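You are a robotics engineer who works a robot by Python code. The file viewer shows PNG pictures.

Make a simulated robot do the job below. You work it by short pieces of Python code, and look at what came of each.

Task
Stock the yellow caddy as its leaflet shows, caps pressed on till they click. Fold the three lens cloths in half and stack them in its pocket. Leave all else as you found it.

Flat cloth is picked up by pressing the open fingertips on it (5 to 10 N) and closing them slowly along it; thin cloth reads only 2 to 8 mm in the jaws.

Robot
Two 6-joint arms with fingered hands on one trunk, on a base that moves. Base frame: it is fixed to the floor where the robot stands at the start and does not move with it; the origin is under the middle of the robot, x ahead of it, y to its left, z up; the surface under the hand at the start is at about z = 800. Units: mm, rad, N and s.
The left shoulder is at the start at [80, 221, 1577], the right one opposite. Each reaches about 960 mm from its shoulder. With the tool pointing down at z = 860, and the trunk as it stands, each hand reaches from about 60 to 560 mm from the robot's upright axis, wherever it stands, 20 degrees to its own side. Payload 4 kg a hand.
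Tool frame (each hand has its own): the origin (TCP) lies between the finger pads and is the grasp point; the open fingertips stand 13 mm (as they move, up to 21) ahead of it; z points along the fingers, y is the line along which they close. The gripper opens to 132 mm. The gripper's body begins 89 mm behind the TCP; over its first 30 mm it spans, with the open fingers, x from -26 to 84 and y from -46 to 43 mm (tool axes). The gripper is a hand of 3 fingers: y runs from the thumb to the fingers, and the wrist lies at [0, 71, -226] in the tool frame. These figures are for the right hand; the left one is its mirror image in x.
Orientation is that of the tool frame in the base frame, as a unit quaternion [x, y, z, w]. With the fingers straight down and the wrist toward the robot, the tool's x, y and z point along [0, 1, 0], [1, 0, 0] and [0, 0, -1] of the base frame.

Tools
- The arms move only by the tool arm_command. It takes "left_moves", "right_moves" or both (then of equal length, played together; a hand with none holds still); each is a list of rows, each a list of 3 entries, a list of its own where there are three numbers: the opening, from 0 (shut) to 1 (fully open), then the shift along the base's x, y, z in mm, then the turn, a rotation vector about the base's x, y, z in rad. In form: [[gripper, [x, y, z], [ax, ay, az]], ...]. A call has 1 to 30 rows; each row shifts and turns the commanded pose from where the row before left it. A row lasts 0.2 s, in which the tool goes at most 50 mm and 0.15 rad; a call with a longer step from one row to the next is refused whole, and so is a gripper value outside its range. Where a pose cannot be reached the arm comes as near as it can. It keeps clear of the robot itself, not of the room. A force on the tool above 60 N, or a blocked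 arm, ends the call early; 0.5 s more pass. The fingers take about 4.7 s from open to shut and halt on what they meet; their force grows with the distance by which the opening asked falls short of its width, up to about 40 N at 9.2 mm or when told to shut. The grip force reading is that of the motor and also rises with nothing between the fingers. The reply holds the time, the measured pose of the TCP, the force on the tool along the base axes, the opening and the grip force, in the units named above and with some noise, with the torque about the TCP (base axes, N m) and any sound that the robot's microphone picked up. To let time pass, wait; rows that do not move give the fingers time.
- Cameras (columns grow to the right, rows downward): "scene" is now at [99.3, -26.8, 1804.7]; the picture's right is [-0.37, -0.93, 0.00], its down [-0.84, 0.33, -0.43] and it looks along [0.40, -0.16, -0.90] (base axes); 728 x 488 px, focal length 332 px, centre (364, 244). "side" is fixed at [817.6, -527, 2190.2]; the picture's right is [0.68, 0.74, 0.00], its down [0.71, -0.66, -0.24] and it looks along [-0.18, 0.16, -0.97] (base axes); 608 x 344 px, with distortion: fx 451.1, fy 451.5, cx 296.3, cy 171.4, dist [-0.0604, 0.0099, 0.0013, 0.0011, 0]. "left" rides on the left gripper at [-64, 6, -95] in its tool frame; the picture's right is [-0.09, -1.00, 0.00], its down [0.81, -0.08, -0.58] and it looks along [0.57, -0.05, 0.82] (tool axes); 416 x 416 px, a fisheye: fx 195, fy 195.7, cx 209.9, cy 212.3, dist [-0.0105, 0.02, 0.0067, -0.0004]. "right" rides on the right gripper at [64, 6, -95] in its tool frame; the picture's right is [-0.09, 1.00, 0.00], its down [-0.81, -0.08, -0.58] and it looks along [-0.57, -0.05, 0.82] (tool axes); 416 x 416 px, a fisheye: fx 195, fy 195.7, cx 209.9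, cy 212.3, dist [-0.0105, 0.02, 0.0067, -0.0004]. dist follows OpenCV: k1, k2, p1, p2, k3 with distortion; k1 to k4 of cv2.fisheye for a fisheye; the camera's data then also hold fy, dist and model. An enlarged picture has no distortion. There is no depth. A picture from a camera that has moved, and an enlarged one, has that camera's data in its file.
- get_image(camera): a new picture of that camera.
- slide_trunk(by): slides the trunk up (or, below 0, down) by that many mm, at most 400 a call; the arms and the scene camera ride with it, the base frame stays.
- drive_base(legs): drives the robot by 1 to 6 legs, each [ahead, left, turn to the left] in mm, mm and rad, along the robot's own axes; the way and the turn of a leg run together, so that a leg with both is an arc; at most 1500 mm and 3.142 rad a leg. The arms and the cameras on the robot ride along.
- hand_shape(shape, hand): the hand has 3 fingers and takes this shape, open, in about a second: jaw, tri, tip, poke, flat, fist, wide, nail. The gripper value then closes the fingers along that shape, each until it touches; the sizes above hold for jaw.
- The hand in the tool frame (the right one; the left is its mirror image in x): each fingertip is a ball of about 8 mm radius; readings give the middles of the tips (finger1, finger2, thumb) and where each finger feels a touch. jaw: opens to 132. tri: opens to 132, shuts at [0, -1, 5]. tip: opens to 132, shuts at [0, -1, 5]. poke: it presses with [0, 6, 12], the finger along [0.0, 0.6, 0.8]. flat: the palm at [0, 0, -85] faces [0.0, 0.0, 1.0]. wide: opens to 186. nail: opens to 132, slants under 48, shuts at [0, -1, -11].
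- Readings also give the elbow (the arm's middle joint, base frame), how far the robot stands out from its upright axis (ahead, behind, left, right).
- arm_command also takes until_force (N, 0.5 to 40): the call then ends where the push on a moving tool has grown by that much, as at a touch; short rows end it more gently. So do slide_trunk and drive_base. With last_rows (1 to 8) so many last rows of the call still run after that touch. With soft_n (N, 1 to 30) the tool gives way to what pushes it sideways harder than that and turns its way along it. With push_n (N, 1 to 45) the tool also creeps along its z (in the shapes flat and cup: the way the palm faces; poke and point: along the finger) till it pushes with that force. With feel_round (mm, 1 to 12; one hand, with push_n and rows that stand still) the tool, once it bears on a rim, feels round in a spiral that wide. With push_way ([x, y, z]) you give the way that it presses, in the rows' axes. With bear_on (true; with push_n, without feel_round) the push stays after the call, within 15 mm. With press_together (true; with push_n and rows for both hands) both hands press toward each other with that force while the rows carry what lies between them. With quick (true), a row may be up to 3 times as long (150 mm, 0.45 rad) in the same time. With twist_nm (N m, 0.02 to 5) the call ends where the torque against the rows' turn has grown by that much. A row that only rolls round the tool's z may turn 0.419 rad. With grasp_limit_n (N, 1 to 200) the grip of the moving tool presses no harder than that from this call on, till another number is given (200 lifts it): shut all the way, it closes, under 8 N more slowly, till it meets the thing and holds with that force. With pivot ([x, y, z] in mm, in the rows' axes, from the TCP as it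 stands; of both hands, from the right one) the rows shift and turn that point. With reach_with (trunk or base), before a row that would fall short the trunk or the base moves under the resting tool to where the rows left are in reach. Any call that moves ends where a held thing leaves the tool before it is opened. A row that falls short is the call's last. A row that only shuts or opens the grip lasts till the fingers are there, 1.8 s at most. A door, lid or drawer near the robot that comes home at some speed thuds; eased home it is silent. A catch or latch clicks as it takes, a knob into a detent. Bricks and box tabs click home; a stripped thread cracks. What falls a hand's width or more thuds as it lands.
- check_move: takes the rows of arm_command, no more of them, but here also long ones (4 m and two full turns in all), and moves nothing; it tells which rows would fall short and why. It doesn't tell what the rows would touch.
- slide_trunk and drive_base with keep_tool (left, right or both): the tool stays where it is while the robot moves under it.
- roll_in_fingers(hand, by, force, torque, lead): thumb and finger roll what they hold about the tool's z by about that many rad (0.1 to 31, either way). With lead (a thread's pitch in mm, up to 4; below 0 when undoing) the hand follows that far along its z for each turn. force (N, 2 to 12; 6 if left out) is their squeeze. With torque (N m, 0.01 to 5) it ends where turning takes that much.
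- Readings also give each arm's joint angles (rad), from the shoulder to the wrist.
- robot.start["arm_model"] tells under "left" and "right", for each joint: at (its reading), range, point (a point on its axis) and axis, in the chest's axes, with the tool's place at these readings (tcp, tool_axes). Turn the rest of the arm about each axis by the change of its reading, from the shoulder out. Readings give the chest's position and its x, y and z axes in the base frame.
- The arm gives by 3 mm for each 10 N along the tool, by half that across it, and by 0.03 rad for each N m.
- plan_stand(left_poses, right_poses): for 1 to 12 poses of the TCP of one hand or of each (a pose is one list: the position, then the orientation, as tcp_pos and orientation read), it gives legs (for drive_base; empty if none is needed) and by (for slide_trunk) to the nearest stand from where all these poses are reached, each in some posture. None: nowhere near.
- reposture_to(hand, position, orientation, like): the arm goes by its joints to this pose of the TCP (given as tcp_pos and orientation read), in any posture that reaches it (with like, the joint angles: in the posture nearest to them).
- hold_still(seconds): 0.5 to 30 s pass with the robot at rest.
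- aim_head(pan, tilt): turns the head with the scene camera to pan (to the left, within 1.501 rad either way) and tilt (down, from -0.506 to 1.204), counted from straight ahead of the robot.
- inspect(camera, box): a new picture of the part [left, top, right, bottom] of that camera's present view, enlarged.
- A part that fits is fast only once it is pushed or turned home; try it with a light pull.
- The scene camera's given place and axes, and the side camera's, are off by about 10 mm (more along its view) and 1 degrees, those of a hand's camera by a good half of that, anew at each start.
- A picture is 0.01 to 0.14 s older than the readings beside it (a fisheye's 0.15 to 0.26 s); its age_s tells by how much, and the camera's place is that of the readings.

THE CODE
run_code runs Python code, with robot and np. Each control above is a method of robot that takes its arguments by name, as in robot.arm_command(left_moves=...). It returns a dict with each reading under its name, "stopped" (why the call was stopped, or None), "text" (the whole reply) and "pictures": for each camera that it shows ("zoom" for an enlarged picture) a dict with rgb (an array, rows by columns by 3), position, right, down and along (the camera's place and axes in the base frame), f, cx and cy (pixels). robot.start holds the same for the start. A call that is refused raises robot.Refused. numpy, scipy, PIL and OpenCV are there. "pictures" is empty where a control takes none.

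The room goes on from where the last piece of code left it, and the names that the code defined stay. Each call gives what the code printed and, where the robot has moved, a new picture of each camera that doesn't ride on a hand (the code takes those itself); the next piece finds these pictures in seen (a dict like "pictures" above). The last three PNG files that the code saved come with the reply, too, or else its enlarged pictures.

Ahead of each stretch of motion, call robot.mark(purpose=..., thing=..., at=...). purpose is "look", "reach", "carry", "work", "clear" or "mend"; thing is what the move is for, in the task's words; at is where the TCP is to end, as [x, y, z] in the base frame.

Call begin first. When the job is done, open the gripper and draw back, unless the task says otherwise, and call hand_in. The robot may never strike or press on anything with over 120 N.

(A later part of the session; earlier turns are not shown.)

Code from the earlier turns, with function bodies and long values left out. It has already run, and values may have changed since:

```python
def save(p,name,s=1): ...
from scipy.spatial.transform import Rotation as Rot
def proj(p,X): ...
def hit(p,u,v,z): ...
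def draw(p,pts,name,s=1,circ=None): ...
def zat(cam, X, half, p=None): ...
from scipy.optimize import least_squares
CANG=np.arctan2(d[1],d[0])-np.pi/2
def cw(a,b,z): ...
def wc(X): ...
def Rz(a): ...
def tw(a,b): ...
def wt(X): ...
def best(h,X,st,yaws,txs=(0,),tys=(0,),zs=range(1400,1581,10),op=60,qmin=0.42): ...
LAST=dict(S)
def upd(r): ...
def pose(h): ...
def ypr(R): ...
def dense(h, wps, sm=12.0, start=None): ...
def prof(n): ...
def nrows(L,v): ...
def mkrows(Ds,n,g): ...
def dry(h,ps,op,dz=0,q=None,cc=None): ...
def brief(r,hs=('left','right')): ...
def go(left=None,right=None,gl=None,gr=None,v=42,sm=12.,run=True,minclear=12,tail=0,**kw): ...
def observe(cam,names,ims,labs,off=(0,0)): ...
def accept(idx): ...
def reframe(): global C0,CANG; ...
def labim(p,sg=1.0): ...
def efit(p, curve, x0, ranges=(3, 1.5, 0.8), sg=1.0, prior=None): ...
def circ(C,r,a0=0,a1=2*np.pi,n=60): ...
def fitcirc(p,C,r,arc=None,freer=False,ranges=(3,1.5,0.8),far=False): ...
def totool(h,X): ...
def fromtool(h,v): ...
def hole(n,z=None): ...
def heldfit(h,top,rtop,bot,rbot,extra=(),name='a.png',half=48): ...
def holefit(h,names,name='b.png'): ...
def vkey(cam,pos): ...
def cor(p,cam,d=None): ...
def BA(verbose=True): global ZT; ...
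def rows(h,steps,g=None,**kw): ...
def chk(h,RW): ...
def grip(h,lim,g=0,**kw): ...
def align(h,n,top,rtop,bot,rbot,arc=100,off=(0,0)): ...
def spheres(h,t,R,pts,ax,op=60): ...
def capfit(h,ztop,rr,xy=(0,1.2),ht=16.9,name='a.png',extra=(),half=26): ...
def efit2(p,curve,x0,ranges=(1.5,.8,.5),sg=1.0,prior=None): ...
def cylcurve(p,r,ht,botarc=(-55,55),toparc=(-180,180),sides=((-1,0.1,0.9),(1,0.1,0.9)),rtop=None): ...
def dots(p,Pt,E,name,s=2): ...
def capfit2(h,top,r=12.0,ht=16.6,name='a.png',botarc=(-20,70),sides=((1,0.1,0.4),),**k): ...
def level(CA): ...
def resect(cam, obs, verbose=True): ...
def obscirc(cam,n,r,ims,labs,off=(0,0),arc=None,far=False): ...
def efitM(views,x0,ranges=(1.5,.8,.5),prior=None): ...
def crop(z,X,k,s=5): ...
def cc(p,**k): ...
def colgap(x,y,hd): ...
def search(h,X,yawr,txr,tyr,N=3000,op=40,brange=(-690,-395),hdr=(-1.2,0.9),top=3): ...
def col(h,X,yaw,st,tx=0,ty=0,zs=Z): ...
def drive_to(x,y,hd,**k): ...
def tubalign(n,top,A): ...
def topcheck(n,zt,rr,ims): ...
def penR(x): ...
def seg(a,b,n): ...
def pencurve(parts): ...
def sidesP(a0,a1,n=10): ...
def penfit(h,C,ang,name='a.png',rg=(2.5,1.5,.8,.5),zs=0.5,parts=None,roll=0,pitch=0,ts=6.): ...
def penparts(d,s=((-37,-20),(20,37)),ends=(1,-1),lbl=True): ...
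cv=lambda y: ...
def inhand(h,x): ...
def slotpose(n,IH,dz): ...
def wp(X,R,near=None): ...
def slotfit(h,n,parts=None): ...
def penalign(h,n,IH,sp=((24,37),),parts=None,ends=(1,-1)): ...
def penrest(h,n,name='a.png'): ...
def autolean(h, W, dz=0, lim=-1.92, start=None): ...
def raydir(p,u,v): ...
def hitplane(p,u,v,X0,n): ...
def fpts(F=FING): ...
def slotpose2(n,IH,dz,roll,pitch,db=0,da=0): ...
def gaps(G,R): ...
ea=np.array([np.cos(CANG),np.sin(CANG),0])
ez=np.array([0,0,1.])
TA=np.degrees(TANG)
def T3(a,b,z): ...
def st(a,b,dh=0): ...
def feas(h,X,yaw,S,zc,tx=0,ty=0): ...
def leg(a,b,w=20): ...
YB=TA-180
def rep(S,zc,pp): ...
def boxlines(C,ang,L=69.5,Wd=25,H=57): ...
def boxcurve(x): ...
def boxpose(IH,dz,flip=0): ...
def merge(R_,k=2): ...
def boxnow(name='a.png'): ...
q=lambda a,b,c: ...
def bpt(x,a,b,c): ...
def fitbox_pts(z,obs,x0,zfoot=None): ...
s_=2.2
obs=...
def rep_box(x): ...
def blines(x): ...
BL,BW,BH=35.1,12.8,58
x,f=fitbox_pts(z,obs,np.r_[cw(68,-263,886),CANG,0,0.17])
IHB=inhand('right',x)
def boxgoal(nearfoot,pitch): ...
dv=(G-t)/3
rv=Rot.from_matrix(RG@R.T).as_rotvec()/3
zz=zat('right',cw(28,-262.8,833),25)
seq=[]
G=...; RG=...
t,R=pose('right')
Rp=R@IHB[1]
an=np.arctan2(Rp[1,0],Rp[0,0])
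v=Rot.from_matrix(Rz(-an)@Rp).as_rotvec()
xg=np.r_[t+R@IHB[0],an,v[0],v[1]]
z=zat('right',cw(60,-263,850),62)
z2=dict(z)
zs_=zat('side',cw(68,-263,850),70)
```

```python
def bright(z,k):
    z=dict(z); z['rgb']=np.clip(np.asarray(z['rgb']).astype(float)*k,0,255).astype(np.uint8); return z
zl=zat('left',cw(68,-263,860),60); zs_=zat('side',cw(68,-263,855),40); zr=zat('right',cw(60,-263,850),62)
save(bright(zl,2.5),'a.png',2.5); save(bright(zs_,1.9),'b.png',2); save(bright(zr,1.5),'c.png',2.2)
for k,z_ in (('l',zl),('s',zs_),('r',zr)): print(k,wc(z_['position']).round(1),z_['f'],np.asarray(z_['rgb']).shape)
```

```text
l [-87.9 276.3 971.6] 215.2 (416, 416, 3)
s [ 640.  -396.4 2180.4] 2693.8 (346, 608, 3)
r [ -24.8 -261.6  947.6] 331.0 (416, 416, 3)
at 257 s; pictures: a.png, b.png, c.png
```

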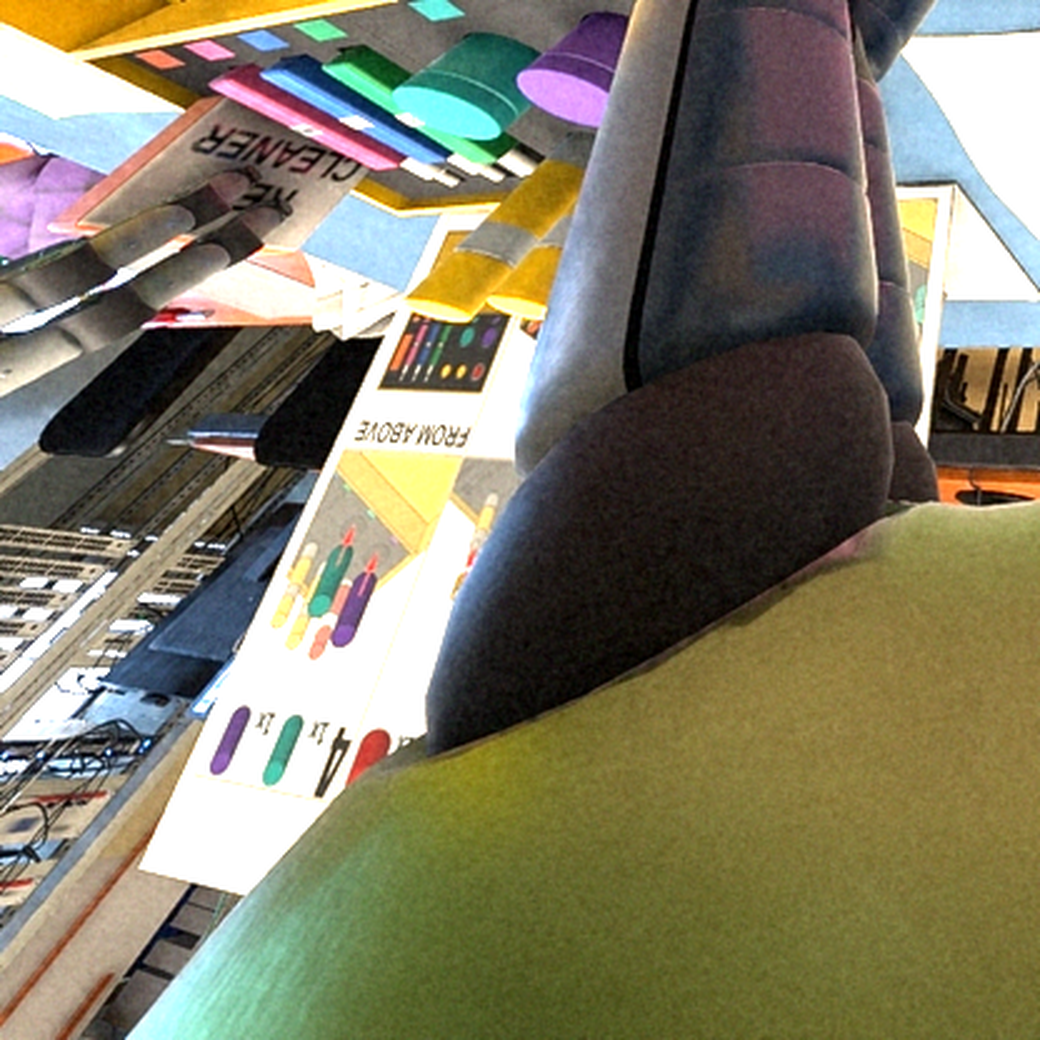

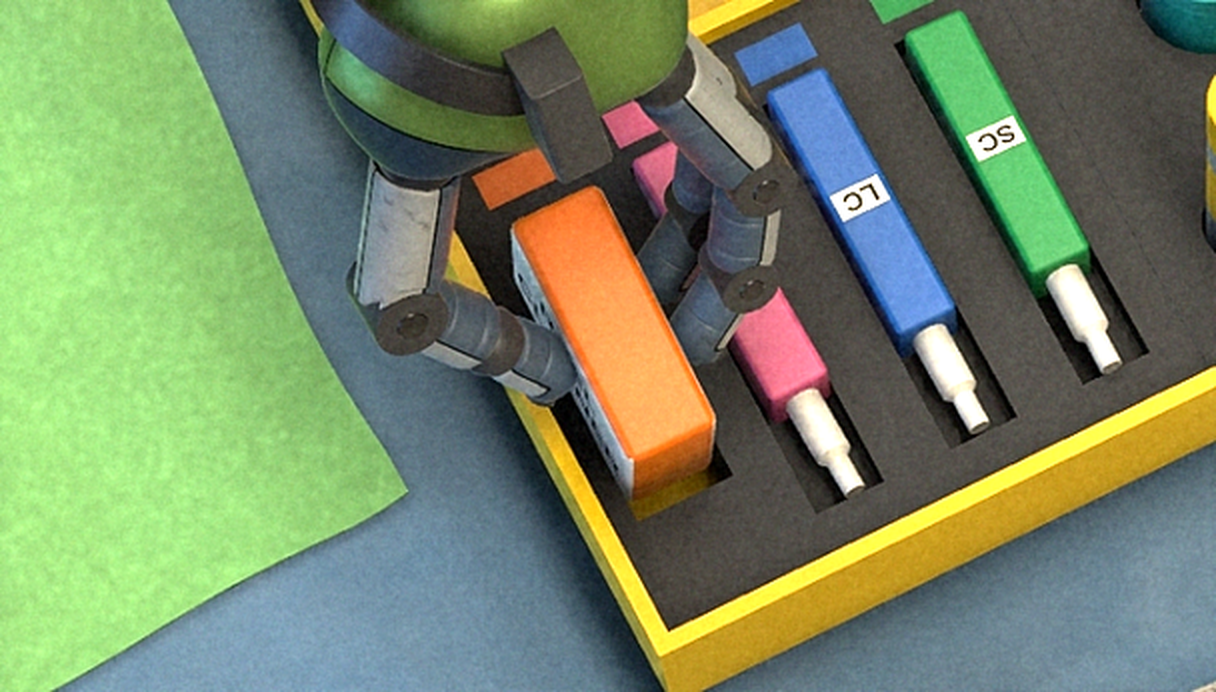

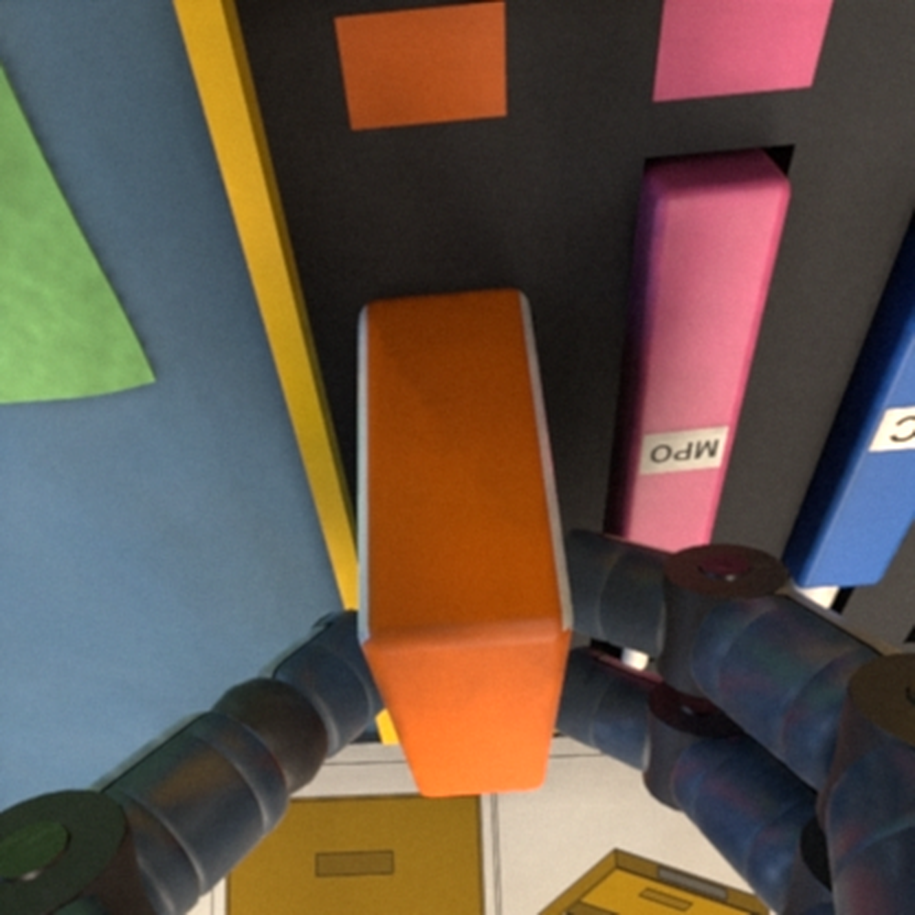

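```python
def ray2(z_,u,v):
    c=wc(z_['position']); q=wc(hit(z_,u,v,832.6)); return np.array([c[0],c[2]]),np.array([q[0],q[2]]),q[1]
print('slot far',ray2(zs_,685/2,497.5/2)[1:], 'corner',ray2(zs_,637/2,519/2)[1:],ray2(zs_,733/2,476/2)[1:],'tag',ray2(zs_,488/2,211/2)[1:],ray2(zs_,472/2,176/2)[1:])
print('tag by right',ray2(zr,352/2.2,130/2.2)[1:],ray2(zr,334/2.2,16/2.2)[1:])
OB=[(ray2(zr,445/2.2,293/2.2),(-1,1),'sil'),(ray2(zr,465/2.2,632/2.2),(-1,0),'mid'),(ray2(zr,483/2.2,793/2.2),(1,0),'sil'),
    (ray2(zs_,556/2,205/2),(-1,0),'sil'),(ray2(zs_,673/2,439/2),(1,0),'mid'),(ray2(zs_,672/2,481/2),(1,1),'sil')]
def resb(y,rr,ds):
    a,z_,th,L,H=y; ea_=np.array([np.cos(th),-np.sin(th)]); eu=np.array([np.sin(th),np.cos(th)]); o=[]
    for i,((c,q,_),(sa,sc),kind) in enumerate(OB):
        if i>=3: q=q+[ds,0]; c=c+[ds,0]
        d=(q-c)/np.linalg.norm(q-c); n=np.array([d[1],-d[0]]); outv=(sa*ea_+(1-2*sc)*eu)
        ctr=np.array([a,z_])+sa*(L/2)*ea_-sc*H*eu-rr*outv
        if kind=='sil': P_=ctr+rr*n*np.sign(n@outv)
        else: P_=ctr+rr*outv/np.sqrt(2)
        o.append((P_-c)@n)
    return np.array(o)
for rr in (1.5,2,2.5):
  for ds in (-0.5,0,0.5):
    s=least_squares(resb,[72,884,0.2,70,58],args=(rr,ds)); a,z_,th,L,H=s.x; nf=np.array([a-L/2*np.cos(th)-H*np.sin(th),z_+L/2*np.sin(th)-H*np.cos(th)])
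    print(rr,ds,'top',round(a,1),round(z_,1),'pitch',round(np.degrees(th),1),'L',round(L,1),'H',round(H,1),'nearfoot',nf.round(1),'bottom z at slot edge',round(nf[1]-(31.5-nf[0])*np.tan(th),1),s.fun.round(2))
```

```text
slot far (array([103.73287627, 832.6       ]), np.float64(-262.93975997346166)) corner (array([103.32469999, 832.6       ]), np.float64(-276.970079533613)) (array([104.14204435, 832.6       ]), np.float64(-248.87534935829464)) tag (array([  5.12838134, 832.6       ]), np.float64(-273.4149175797972)) (array([ -6.09860385, 832.6       ]), np.float64(-272.78092923830724))
tag by right (array([  6.94416856, 832.6       ]), np.float64(-273.10859842602326)) (array([ -4.40270498, 832.6       ]), np.float64(-273.15855011103207))
1.5 -0.5 top 72.6 885.9 pitch 12.4 L 68.2 H 58.6 nearfoot [ 26.7 835.9] bottom z at slot edge 834.9 [-0.05 -0.14  0.18  0.11  0.13 -0.17]
1.5 0 top 72.9 885.6 pitch 12.4 L 68.2 H 59.0 nearfoot [ 27.  835.3] bottom z at slot edge 834.3 [-0.06 -0.18  0.22  0.13  0.16 -0.21]
1.5 0.5 top 73.3 885.4 pitch 12.4 L 68.2 H 59.3 nearfoot [ 27.3 834.7] bottom z at slot edge 833.8 [-0.07 -0.21  0.26  0.16  0.18 -0.25]
2 -0.5 top 72.6 885.9 pitch 12.4 L 68.4 H 58.9 nearfoot [ 26.5 835.8] bottom z at slot edge 834.7 [-0.05 -0.16  0.2   0.12  0.14 -0.19]
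2 0 top 73.0 885.7 pitch 12.4 L 68.4 H 59.2 nearfoot [ 26.8 835.2] bottom z at slot edge 834.2 [-0.06 -0.19  0.24  0.15  0.17 -0.23]
2 0.5 top 73.3 885.4 pitch 12.4 L 68.4 H 59.6 nearfoot [ 27.1 834.6] bottom z at slot edge 833.7 [-0.07 -0.23  0.28  0.17  0.2  -0.27]
2.5 -0.5 top 72.7 886.0 pitch 12.5 L 68.6 H 59.2 nearfoot [ 26.4 835.7] bottom z at slot edge 834.6 [-0.06 -0.18  0.22  0.13  0.16 -0.22]
2.5 0 top 73.0 885.8 pitch 12.5 L 68.6 H 59.5 nearfoot [ 26.7 835.1] bottom z at slot edge 834.0 [-0.07 -0.21  0.26  0.16  0.19 -0.26]
2.5 0.5 top 73.4 885.5 pitch 12.5 L 68.6 H 59.8 nearfoot [ 27.  834.5] bottom z at slot edge 833.5 [-0.08 -0.24  0.3   0.18  0.21 -0.3 ]
at 257 s; pictures: none, as the robot has not moved
```

```python
s=least_squares(resb,[72,884,0.2,70,58],args=(2,1.8)); a,z_,th,L,H=s.x; print(s.x.round(2),np.degrees(th),s.fun.round(2))
BL,BH=34.6,H
xb=np.r_[cw(a,-263.0,z_),CANG,0,th]; rep_box(xb); draw(bright(zr,1.5),blines(xb),'c.png',2.2); IHB=inhand('right',xb)
G,RG,xg=boxgoal(cw(35.0,-262.7,833.8),6); rep_box(xg); t,R=pose('right'); print((G-t).round(1),wp(G,RG))
print(feas('right',G-ez*22,wp(G,RG)[1],tuple(LAST['robot x, y, heading']),1482,wp(G,RG)[2],wp(G,RG)[3]-5))
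```

```text
[7.427e+01 8.848e+02 2.200e-01 6.846e+01 6.047e+01] 12.376910188309827 [-0.1  -0.32  0.39  0.24  0.27 -0.38]
top [  74.3 -263.   884.8] nearfoot [  27.5 -263.   833.2] farfoot [  95.1 -263.   818.3] [ 0.   0.  12.4]
top [  75.7 -262.7  890.3] nearfoot [  35.  -262.7  833.8] farfoot [ 103.8 -262.7  826.6] [0. 0. 6.]
[ 2.5 -0.4  5. ] (array([ 294.31185132, -241.97596985,  880.51615709]), np.float64(75.49886313551134), np.float64(-0.06704556563326236), np.float64(-23.9893433419334))
(array([ 0.3759066 , -0.12059865,  0.        ,  1.65359373, -0.60752401,
       -0.91311922, -1.55275599]), (np.float64(123.1692565012319), 17))
at 257 s; pictures: c.png
```

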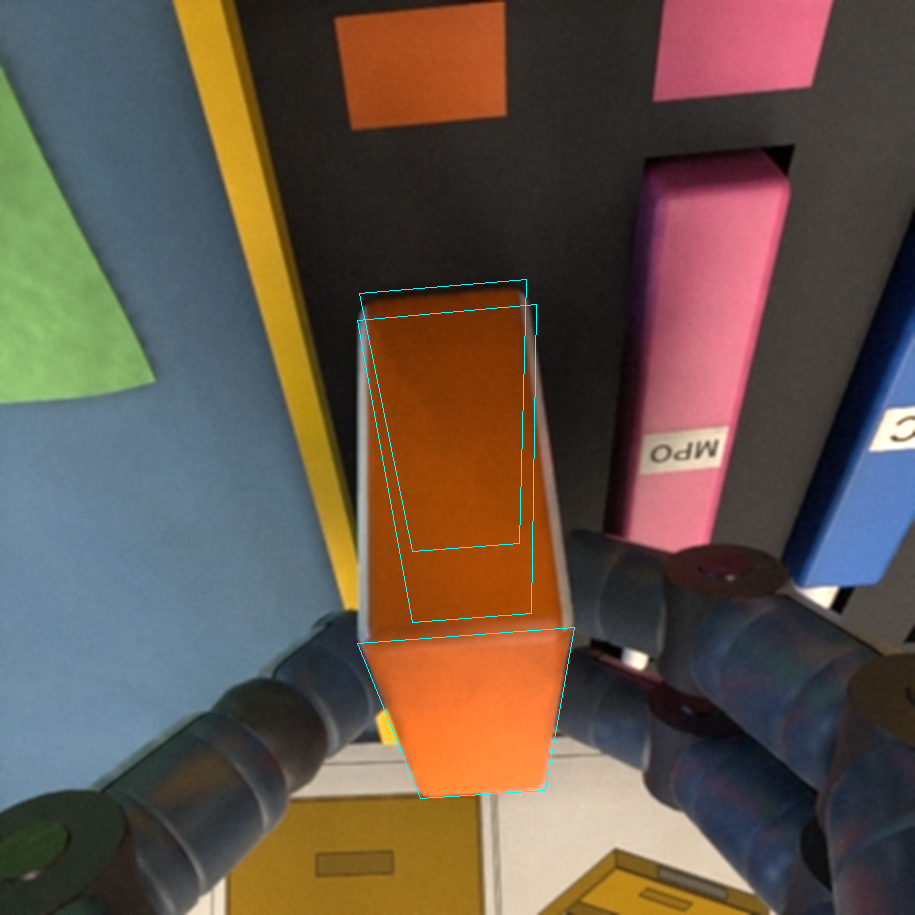

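```python
dv=(G-t); rv=Rot.from_matrix(RG@R.T).as_rotvec()
robot.mark(purpose='mend',thing='reel cleaner box',at=[float(v) for v in G])
r=rows('right',[(*(dv/2+ez*1.5),*(rv/2)),(*(dv/2-ez*0.5),*(rv/2)),(0,0,-1)]+[(0,0,0)]*3)
zr=zat('right',cw(60,-263,850),62); draw(bright(zr,1.6),blines(xg),'a.png',2.2)
zs_=zat('side',cw(68,-263,855),40); save(bright(zs_,1.9),'b.png',2)
zz=zat('right',cw(22,-262.8,833),25); draw(bright(zz,1.7),blines(xg)+[np.array([cw(sa*5.7,-263+sb*10,832.8) for sa,sb in((1,1),(1,-1),(-1,-1),(-1,1),(1,1))])],'c.png',2)
```

```text
right [ 294.1 -241.7  881.4] ypr [ 75.5  -0.  -25.2] F [-2.2, -0.9, -1.1] T [0.09, -0.3, 0.18] w 23.6 gf 8.0 q [0.36, -0.1, 0.0, 1.72, -0.58, -1.04, -1.64]
t 258.2 chest [-76.3, 287.8, 1482.7] base [-79.7, 288.6, -0.269] ['left_mean force: [0.44, -0.28, 0.09]', 'right_mean force: [-2.19, -0.89, -1.21]', 'right_touch: [[11.7, 12.1, 5.4], [-10.8, 10.4, 5.5], [0.0, -14.7, 4.4]]', "right joints allow a turn about the tool's z of: [5.236, -0.873]"]
at 258 s; pictures: scene, side, a.png, b.png, c.png
```

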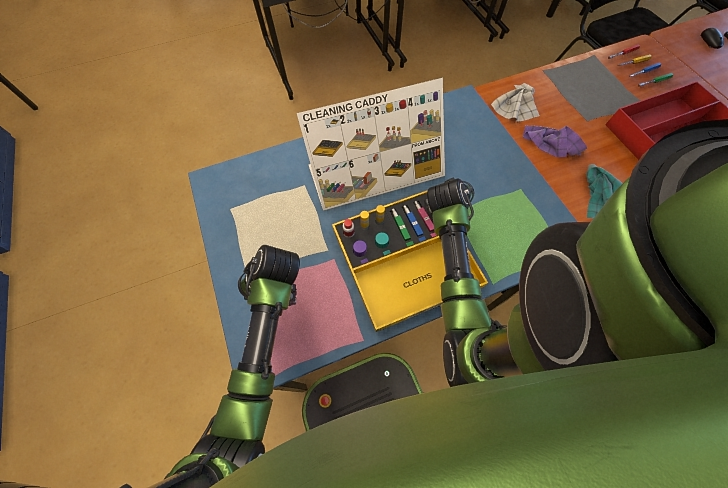

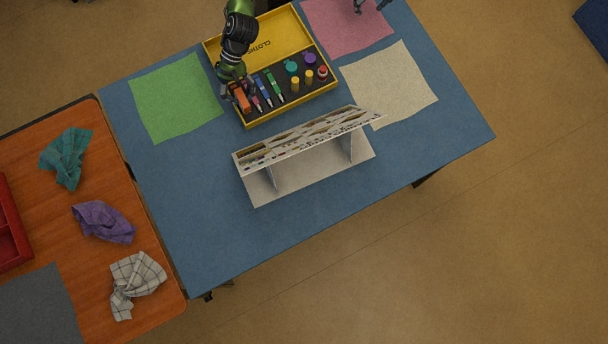

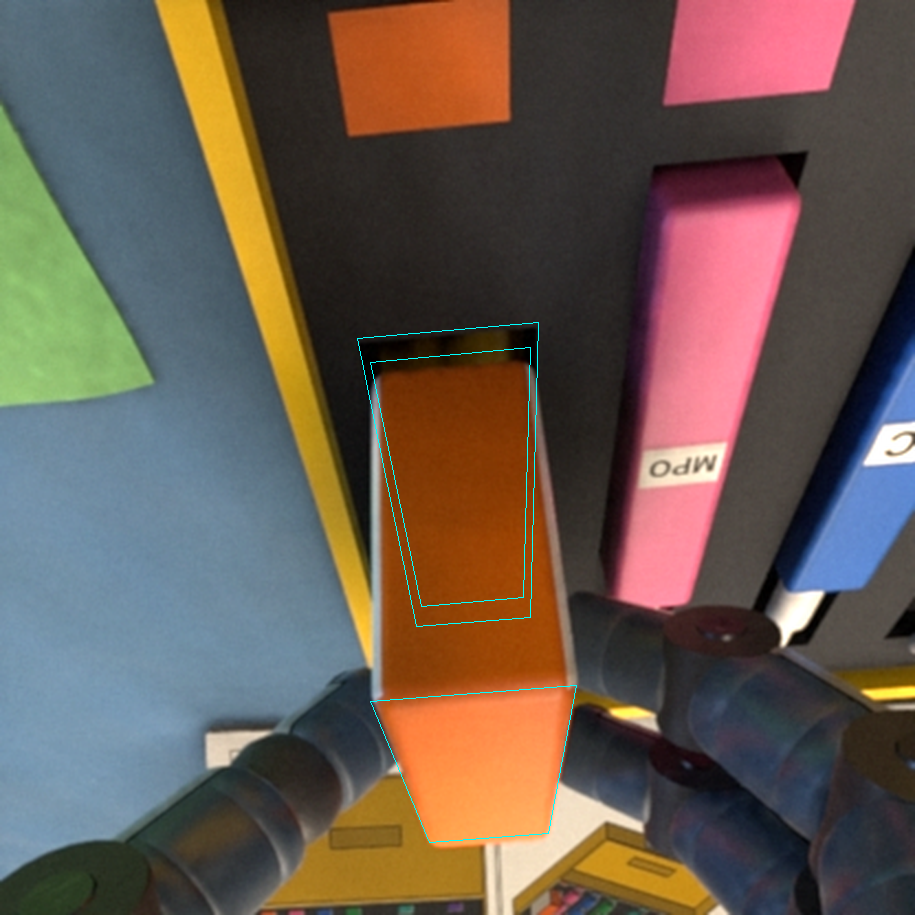

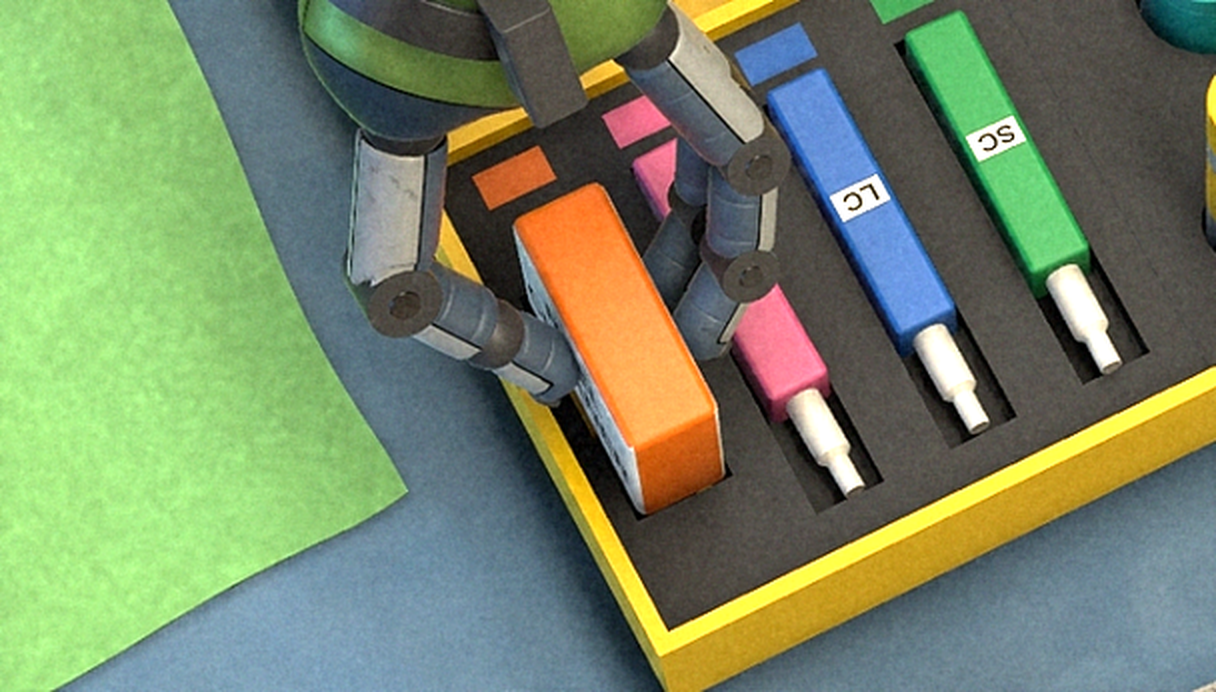

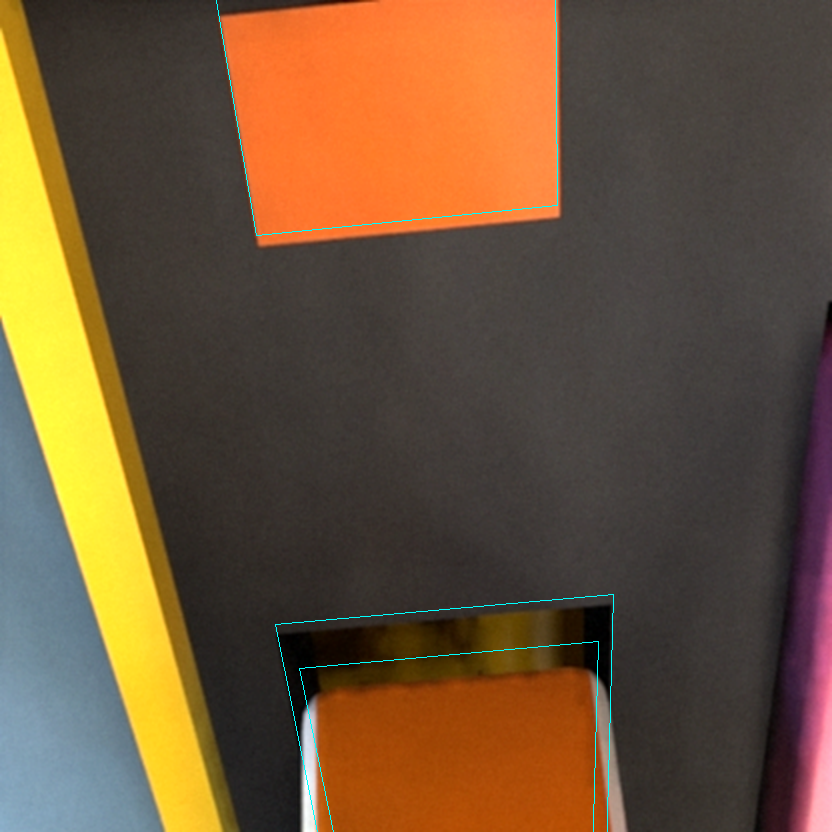

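```python
robot.mark(purpose='carry',thing='reel cleaner box',at=[float(v) for v in G-ez*22-ea*3])
seq=[tuple(-ea*da-ez*dz) for da,dz in ((0.2,3),(0.4,4),(0.7,4),(0.9,4),(0.9,4),(0.7,3),(0.3,2))]
r=rows('right',seq+[(0,0,0)]*2,until_force=4.5)
zr=zat('right',cw(60,-263,850),62); draw(bright(zr,1.6),blines(xg)[2:],'a.png',2.2)
zs_=zat('side',cw(68,-263,855),40); save(bright(zs_,1.9),'b.png',2)
```

```text
right [ 290.3 -240.3  857.7] ypr [ 75.5  -0.  -25.2] F [-1.4, -1.2, 0.5] T [0.17, -0.17, 0.18] w 24.2 gf 7.6 q [0.37, -0.1, 0.0, 1.66, -0.61, -0.98, -1.6]
t 260.2 chest [-76.5, 288.0, 1482.7] base [-79.7, 288.6, -0.269] ['left_mean force: [0.45, -0.31, 0.08]', 'right_mean force: [-1.47, -1.25, 0.17]', 'right_touch: [[11.7, 12.6, 5.2], [-11.1, 11.1, 4.9], [0.3, -13.8, 3.7]]', "right joints allow a turn about the tool's z of: [5.061, -0.698]"]
at 260 s; pictures: scene, side, a.png, b.png
```

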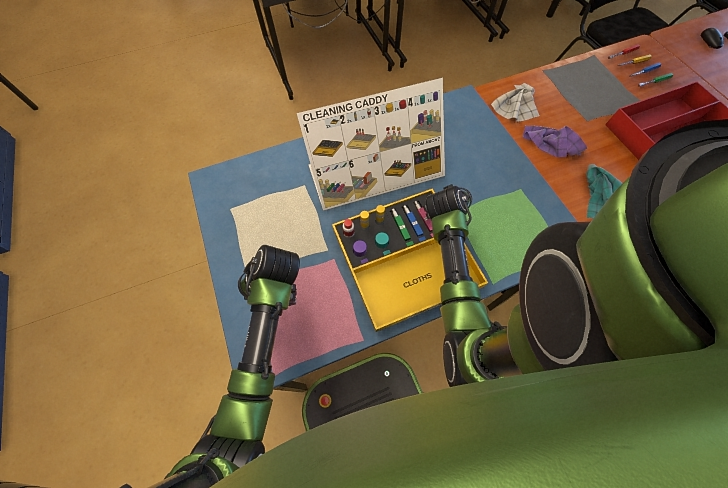

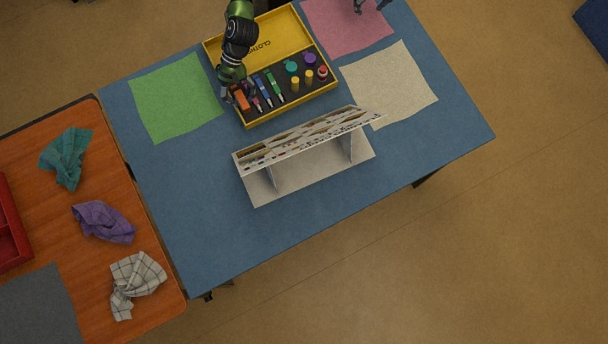

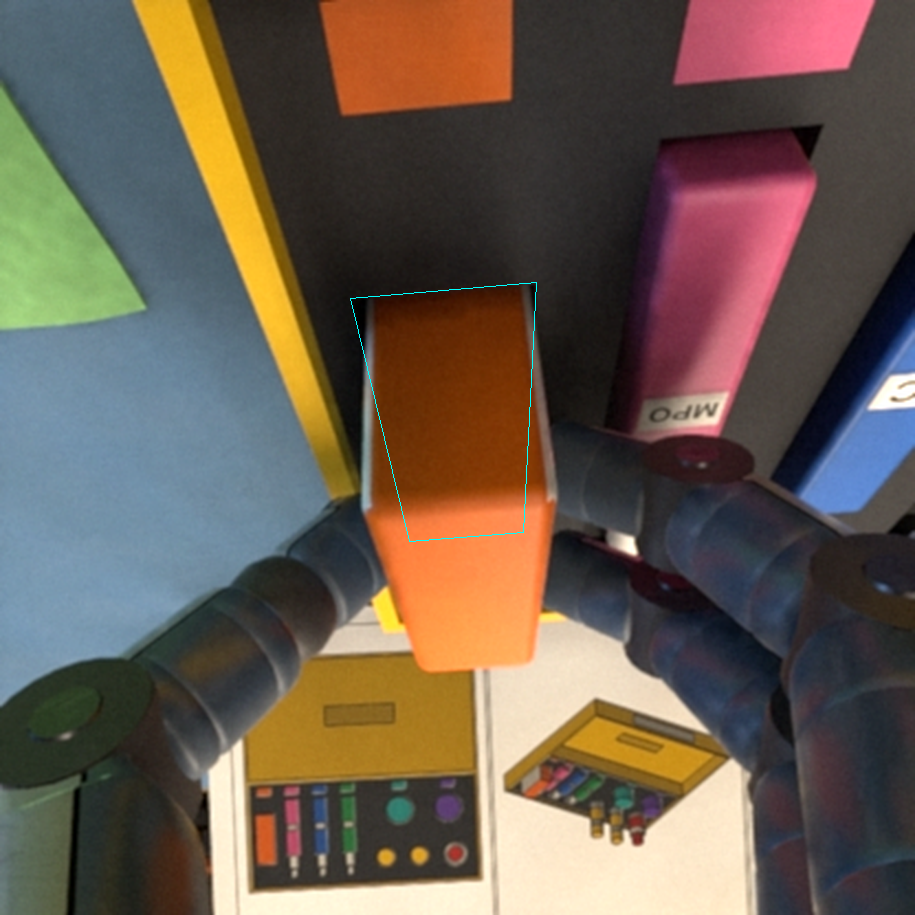

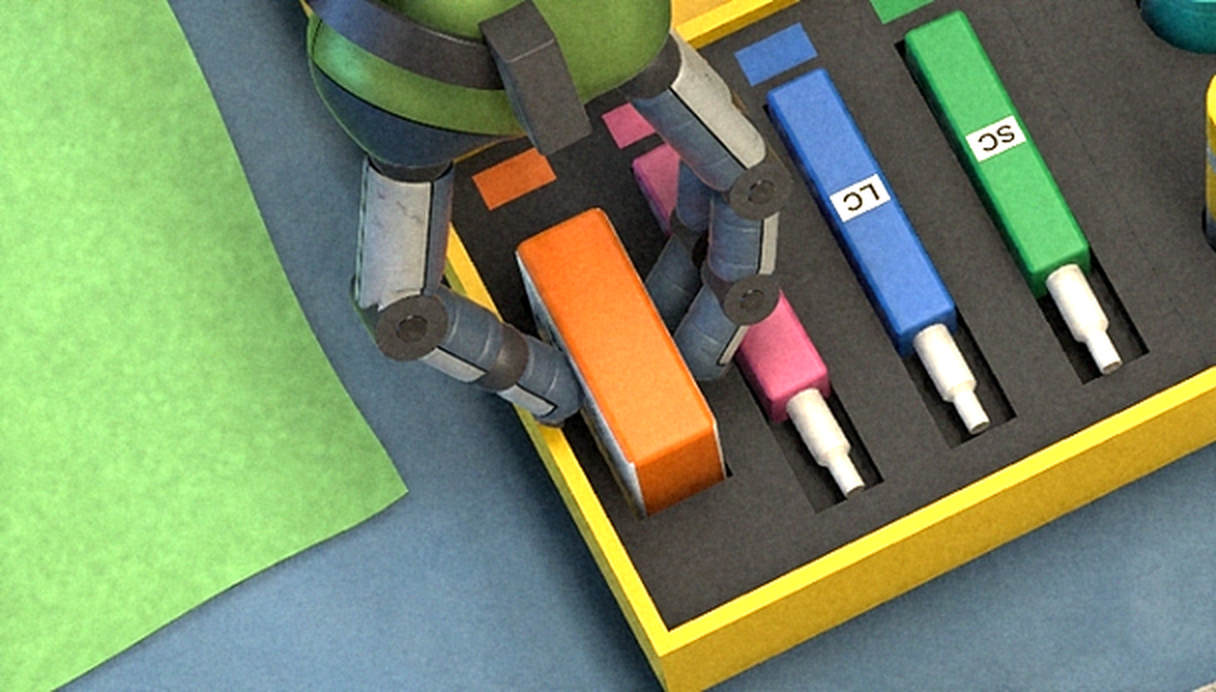

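```python
t,R=pose('right'); robot.mark(purpose='clear',thing='reel cleaner box',at=[float(v) for v in t+ez*50])
r=rows('right',[(0,0,0)]*2+[(0,0,2)],g=0.235); print(r['right_fingertips'])
xg=np.r_[cw(68,-262.8,868),CANG,0,0]
zr=zat('right',cw(60,-263,850),62); draw(bright(zr,1.6),blines(xg),'a.png',2.2)
zs_=zat('side',cw(68,-263,855),40); draw(bright(zs_,1.9),blines(xg),'b.png',2)
```

```text
right [ 290.3 -240.4  858.7] ypr [ 75.5  -0.  -25.2] F [-2.1, -1.0, 0.3] T [0.13, -0.25, 0.18] w 31.9 gf 0.1 q [0.37, -0.1, 0.0, 1.66, -0.6, -0.99, -1.6]
t 261.8 chest [-76.4, 287.9, 1482.7] base [-79.7, 288.6, -0.269] ["right joints allow a turn about the tool's z of: [5.061, -0.698]"]
[[12.7, 23.6, 5.1], [-11.7, 23.4, 4.8], [0.4, -24.9, 4.1]]
at 262 s; pictures: scene, side, a.png, b.png
```

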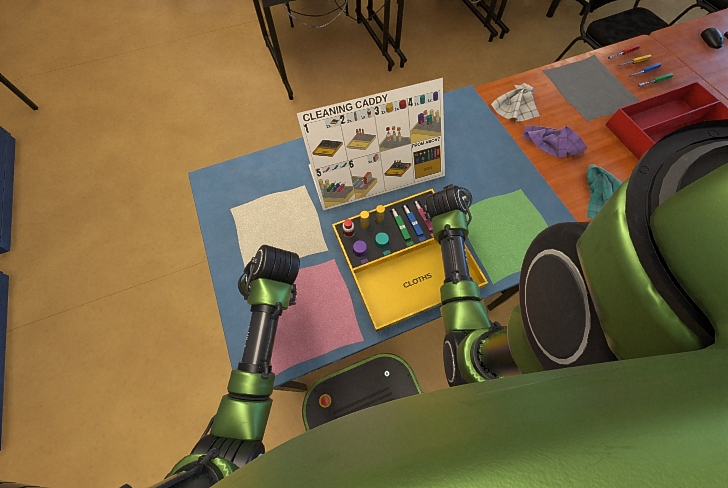

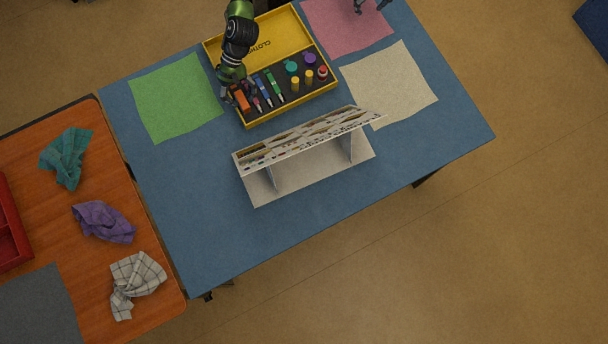

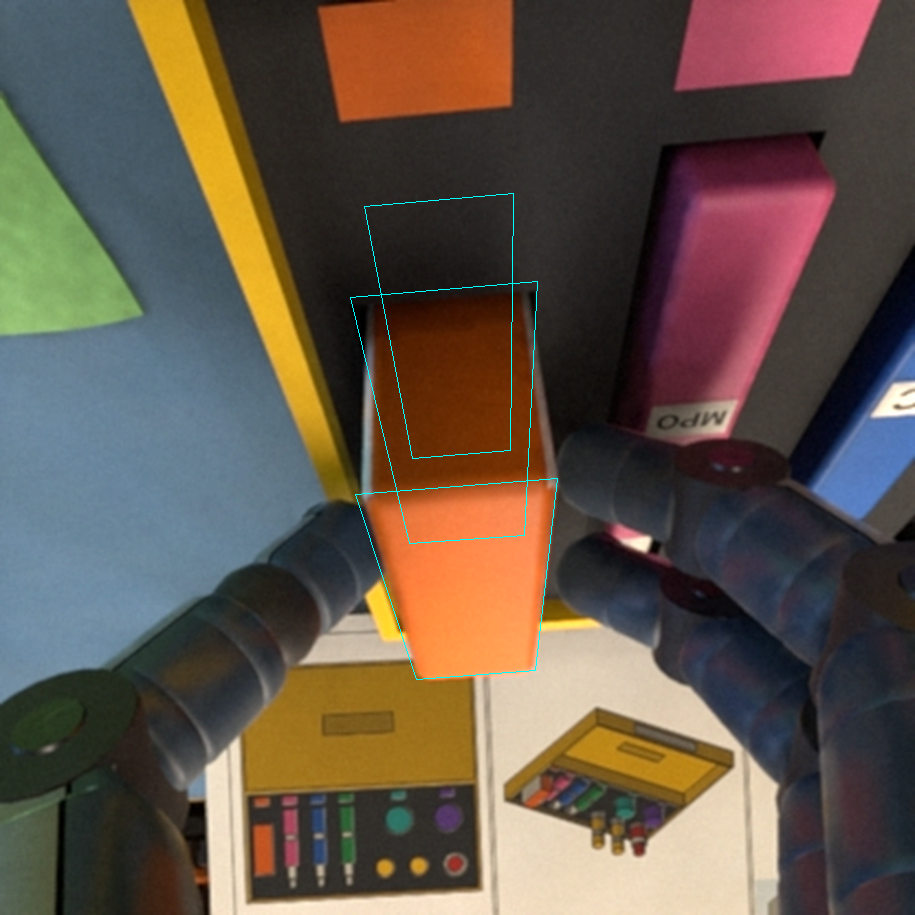

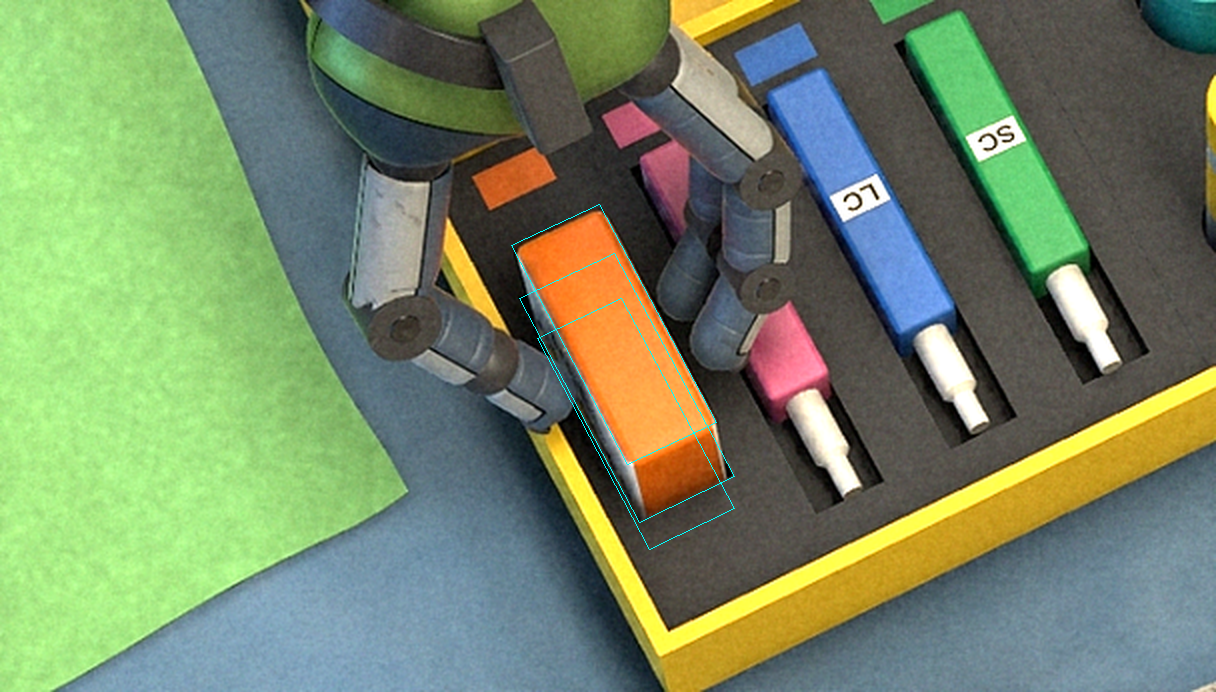

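```python
r=go(right=[(t+ez*20,75.5,0,-24),(t+ez*45-ea*12,78,0,-18)],gr=lambda u:0.235+0.05*max(0,u*2-1),v=25,sm=6,tail=2)
zs_=zat('side',cw(68,-223,845),40); save(bright(zs_,1.9),'b.png',2)
zr=zat('right',cw(55,-215,840),75); save(bright(zr,1.5),'a.png',2.2)
penrest('right','pi','c.png')
```

```text
right rows 3 unreached [] clear 134 sph 17 j6min -1.19 j4min 1.69 qend [ 0.36 -0.07  0.    1.78 -0.56 -1.19 -1.81]
right [ 278.4 -237.1  903.4] ypr [ 77.8  -0.1 -17.8] F [-1.3, -0.8, -0.5] T [0.09, -0.2, 0.1] w 37.8 gf 0.0 q [0.36, -0.08, 0.0, 1.8, -0.55, -1.2, -1.81]
t 262.9 chest [-76.4, 287.9, 1482.7] base [-79.7, 288.6, -0.269] ['left_mean force: [0.45, -0.29, 0.06]', 'right_mean force: [-1.62, -0.52, -0.04]', "right joints allow a turn about the tool's z of: [1.396, -0.873]"]
pen [ 287.2 -199.3  844.6] yaw/roll/pitch [-14.6   0.1  -0.4] tool [17.4 38.7 56.2] 0.056
in caddy [  53.6 -222.7  844.6] 0.7
at 263 s; pictures: scene, side, b.png, a.png, c.png
```

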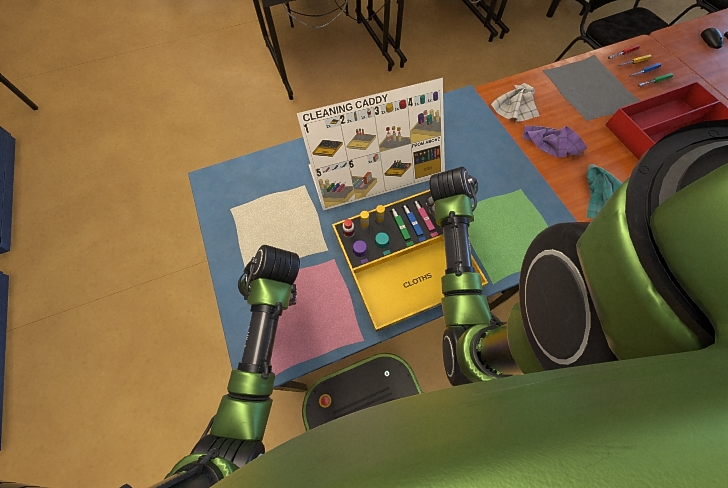

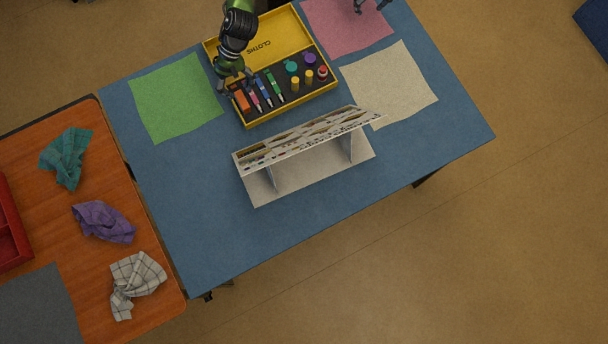

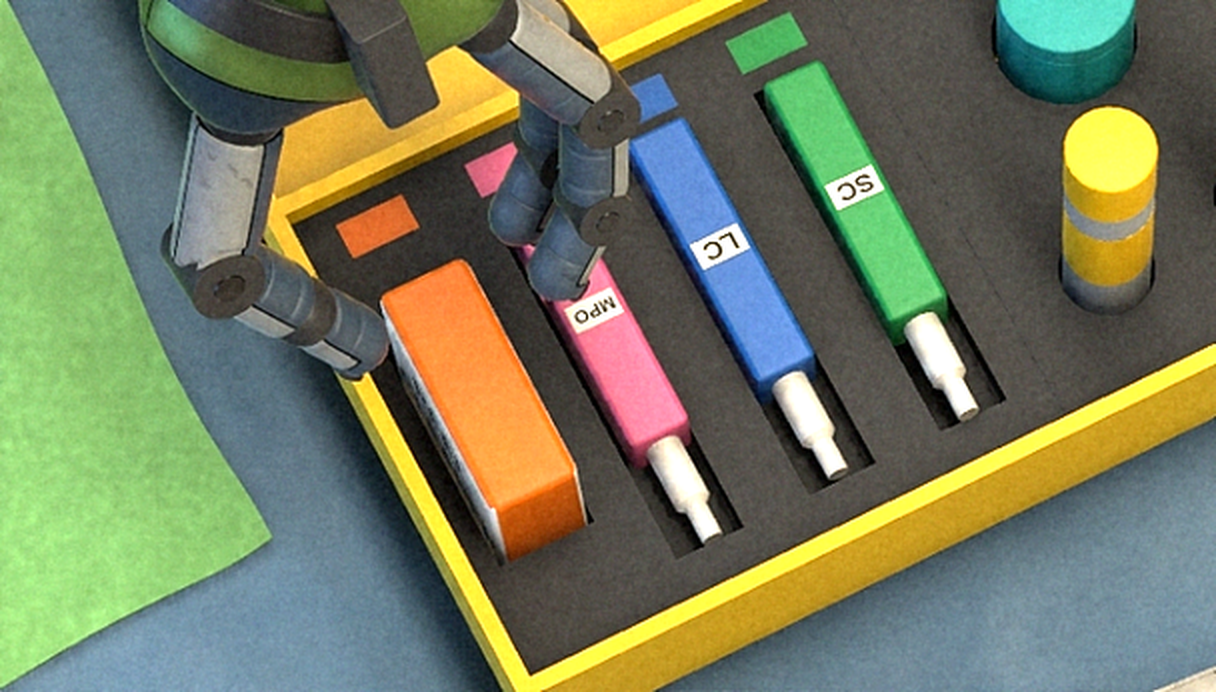

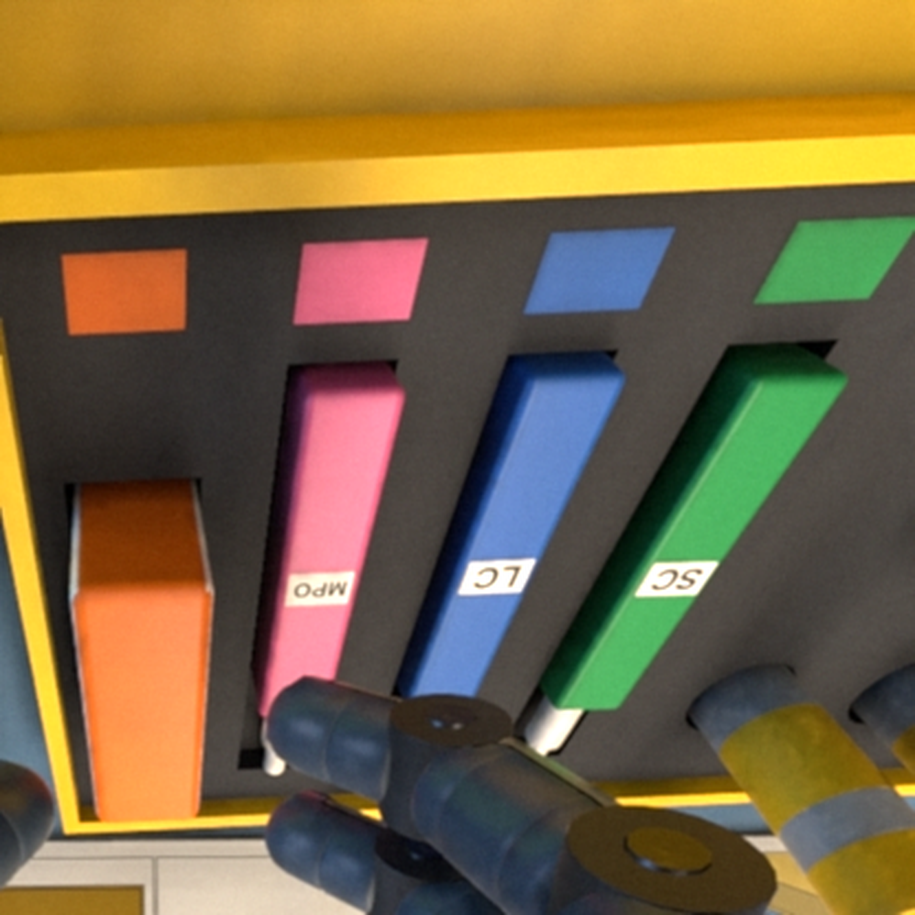

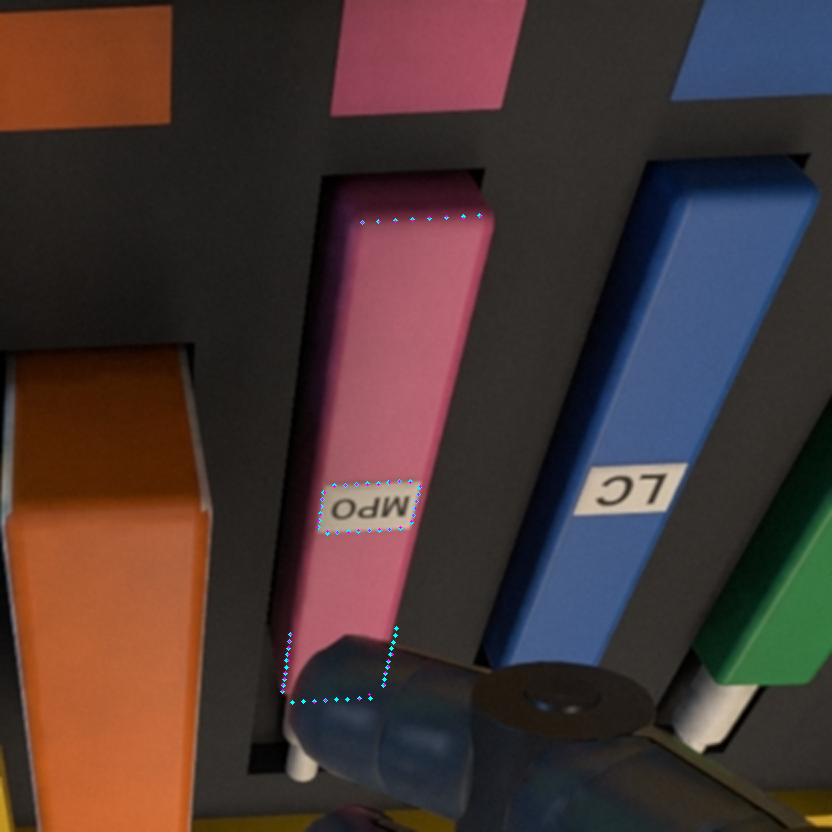

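```python
YR=TA+180; GO=0.40
PL=T3(150,-117,838); PR=T3(145.5,-321,838)
Wr=[(T3(225,-620,920),98,0,-8),(T3(170,-450,910),135,0,0),(T3(147,-335,875),160,-1,0),(PR,YR-1.3,-1.4,0)]
Wl=[(T3(170,-135,868),-165,0,0),(PL,YB-1.3,-1.4,0)]
robot.mark(purpose='reach',thing='pink lens cloth',at=[float(v) for v in T3(145.5,-321,815)])
RW=go(left=Wl,right=Wr,gl=GO,gr=lambda u:0.285+(GO-0.285)*min(1,2*u),v=42,tail=2,run=False)
```

```text
left rows 15 unreached [] clear 305 sph 17 j6min -1.74 j4min 1.79 qend [-0.29 -0.41  0.    1.92 -0.23 -0.87 -2.77]
right rows 15 unreached [] clear 164 sph 18 j6min -1.26 j4min 1.8 qend [-0.68 -0.28  0.    1.83 -0.48 -1.05 -2.31]
check: every row is in reach
left fingertips at the last pose, as now bent (base frame): [[279.0, 364.0, 833.0], [272.0, 341.0, 833.0], [342.0, 333.0, 833.0]]
right fingertips at the last pose, as now bent (base frame): [[222.0, 143.0, 834.0], [228.0, 166.0, 834.0], [278.0, 140.0, 833.0]]
at 263 s; pictures: scene, side
```

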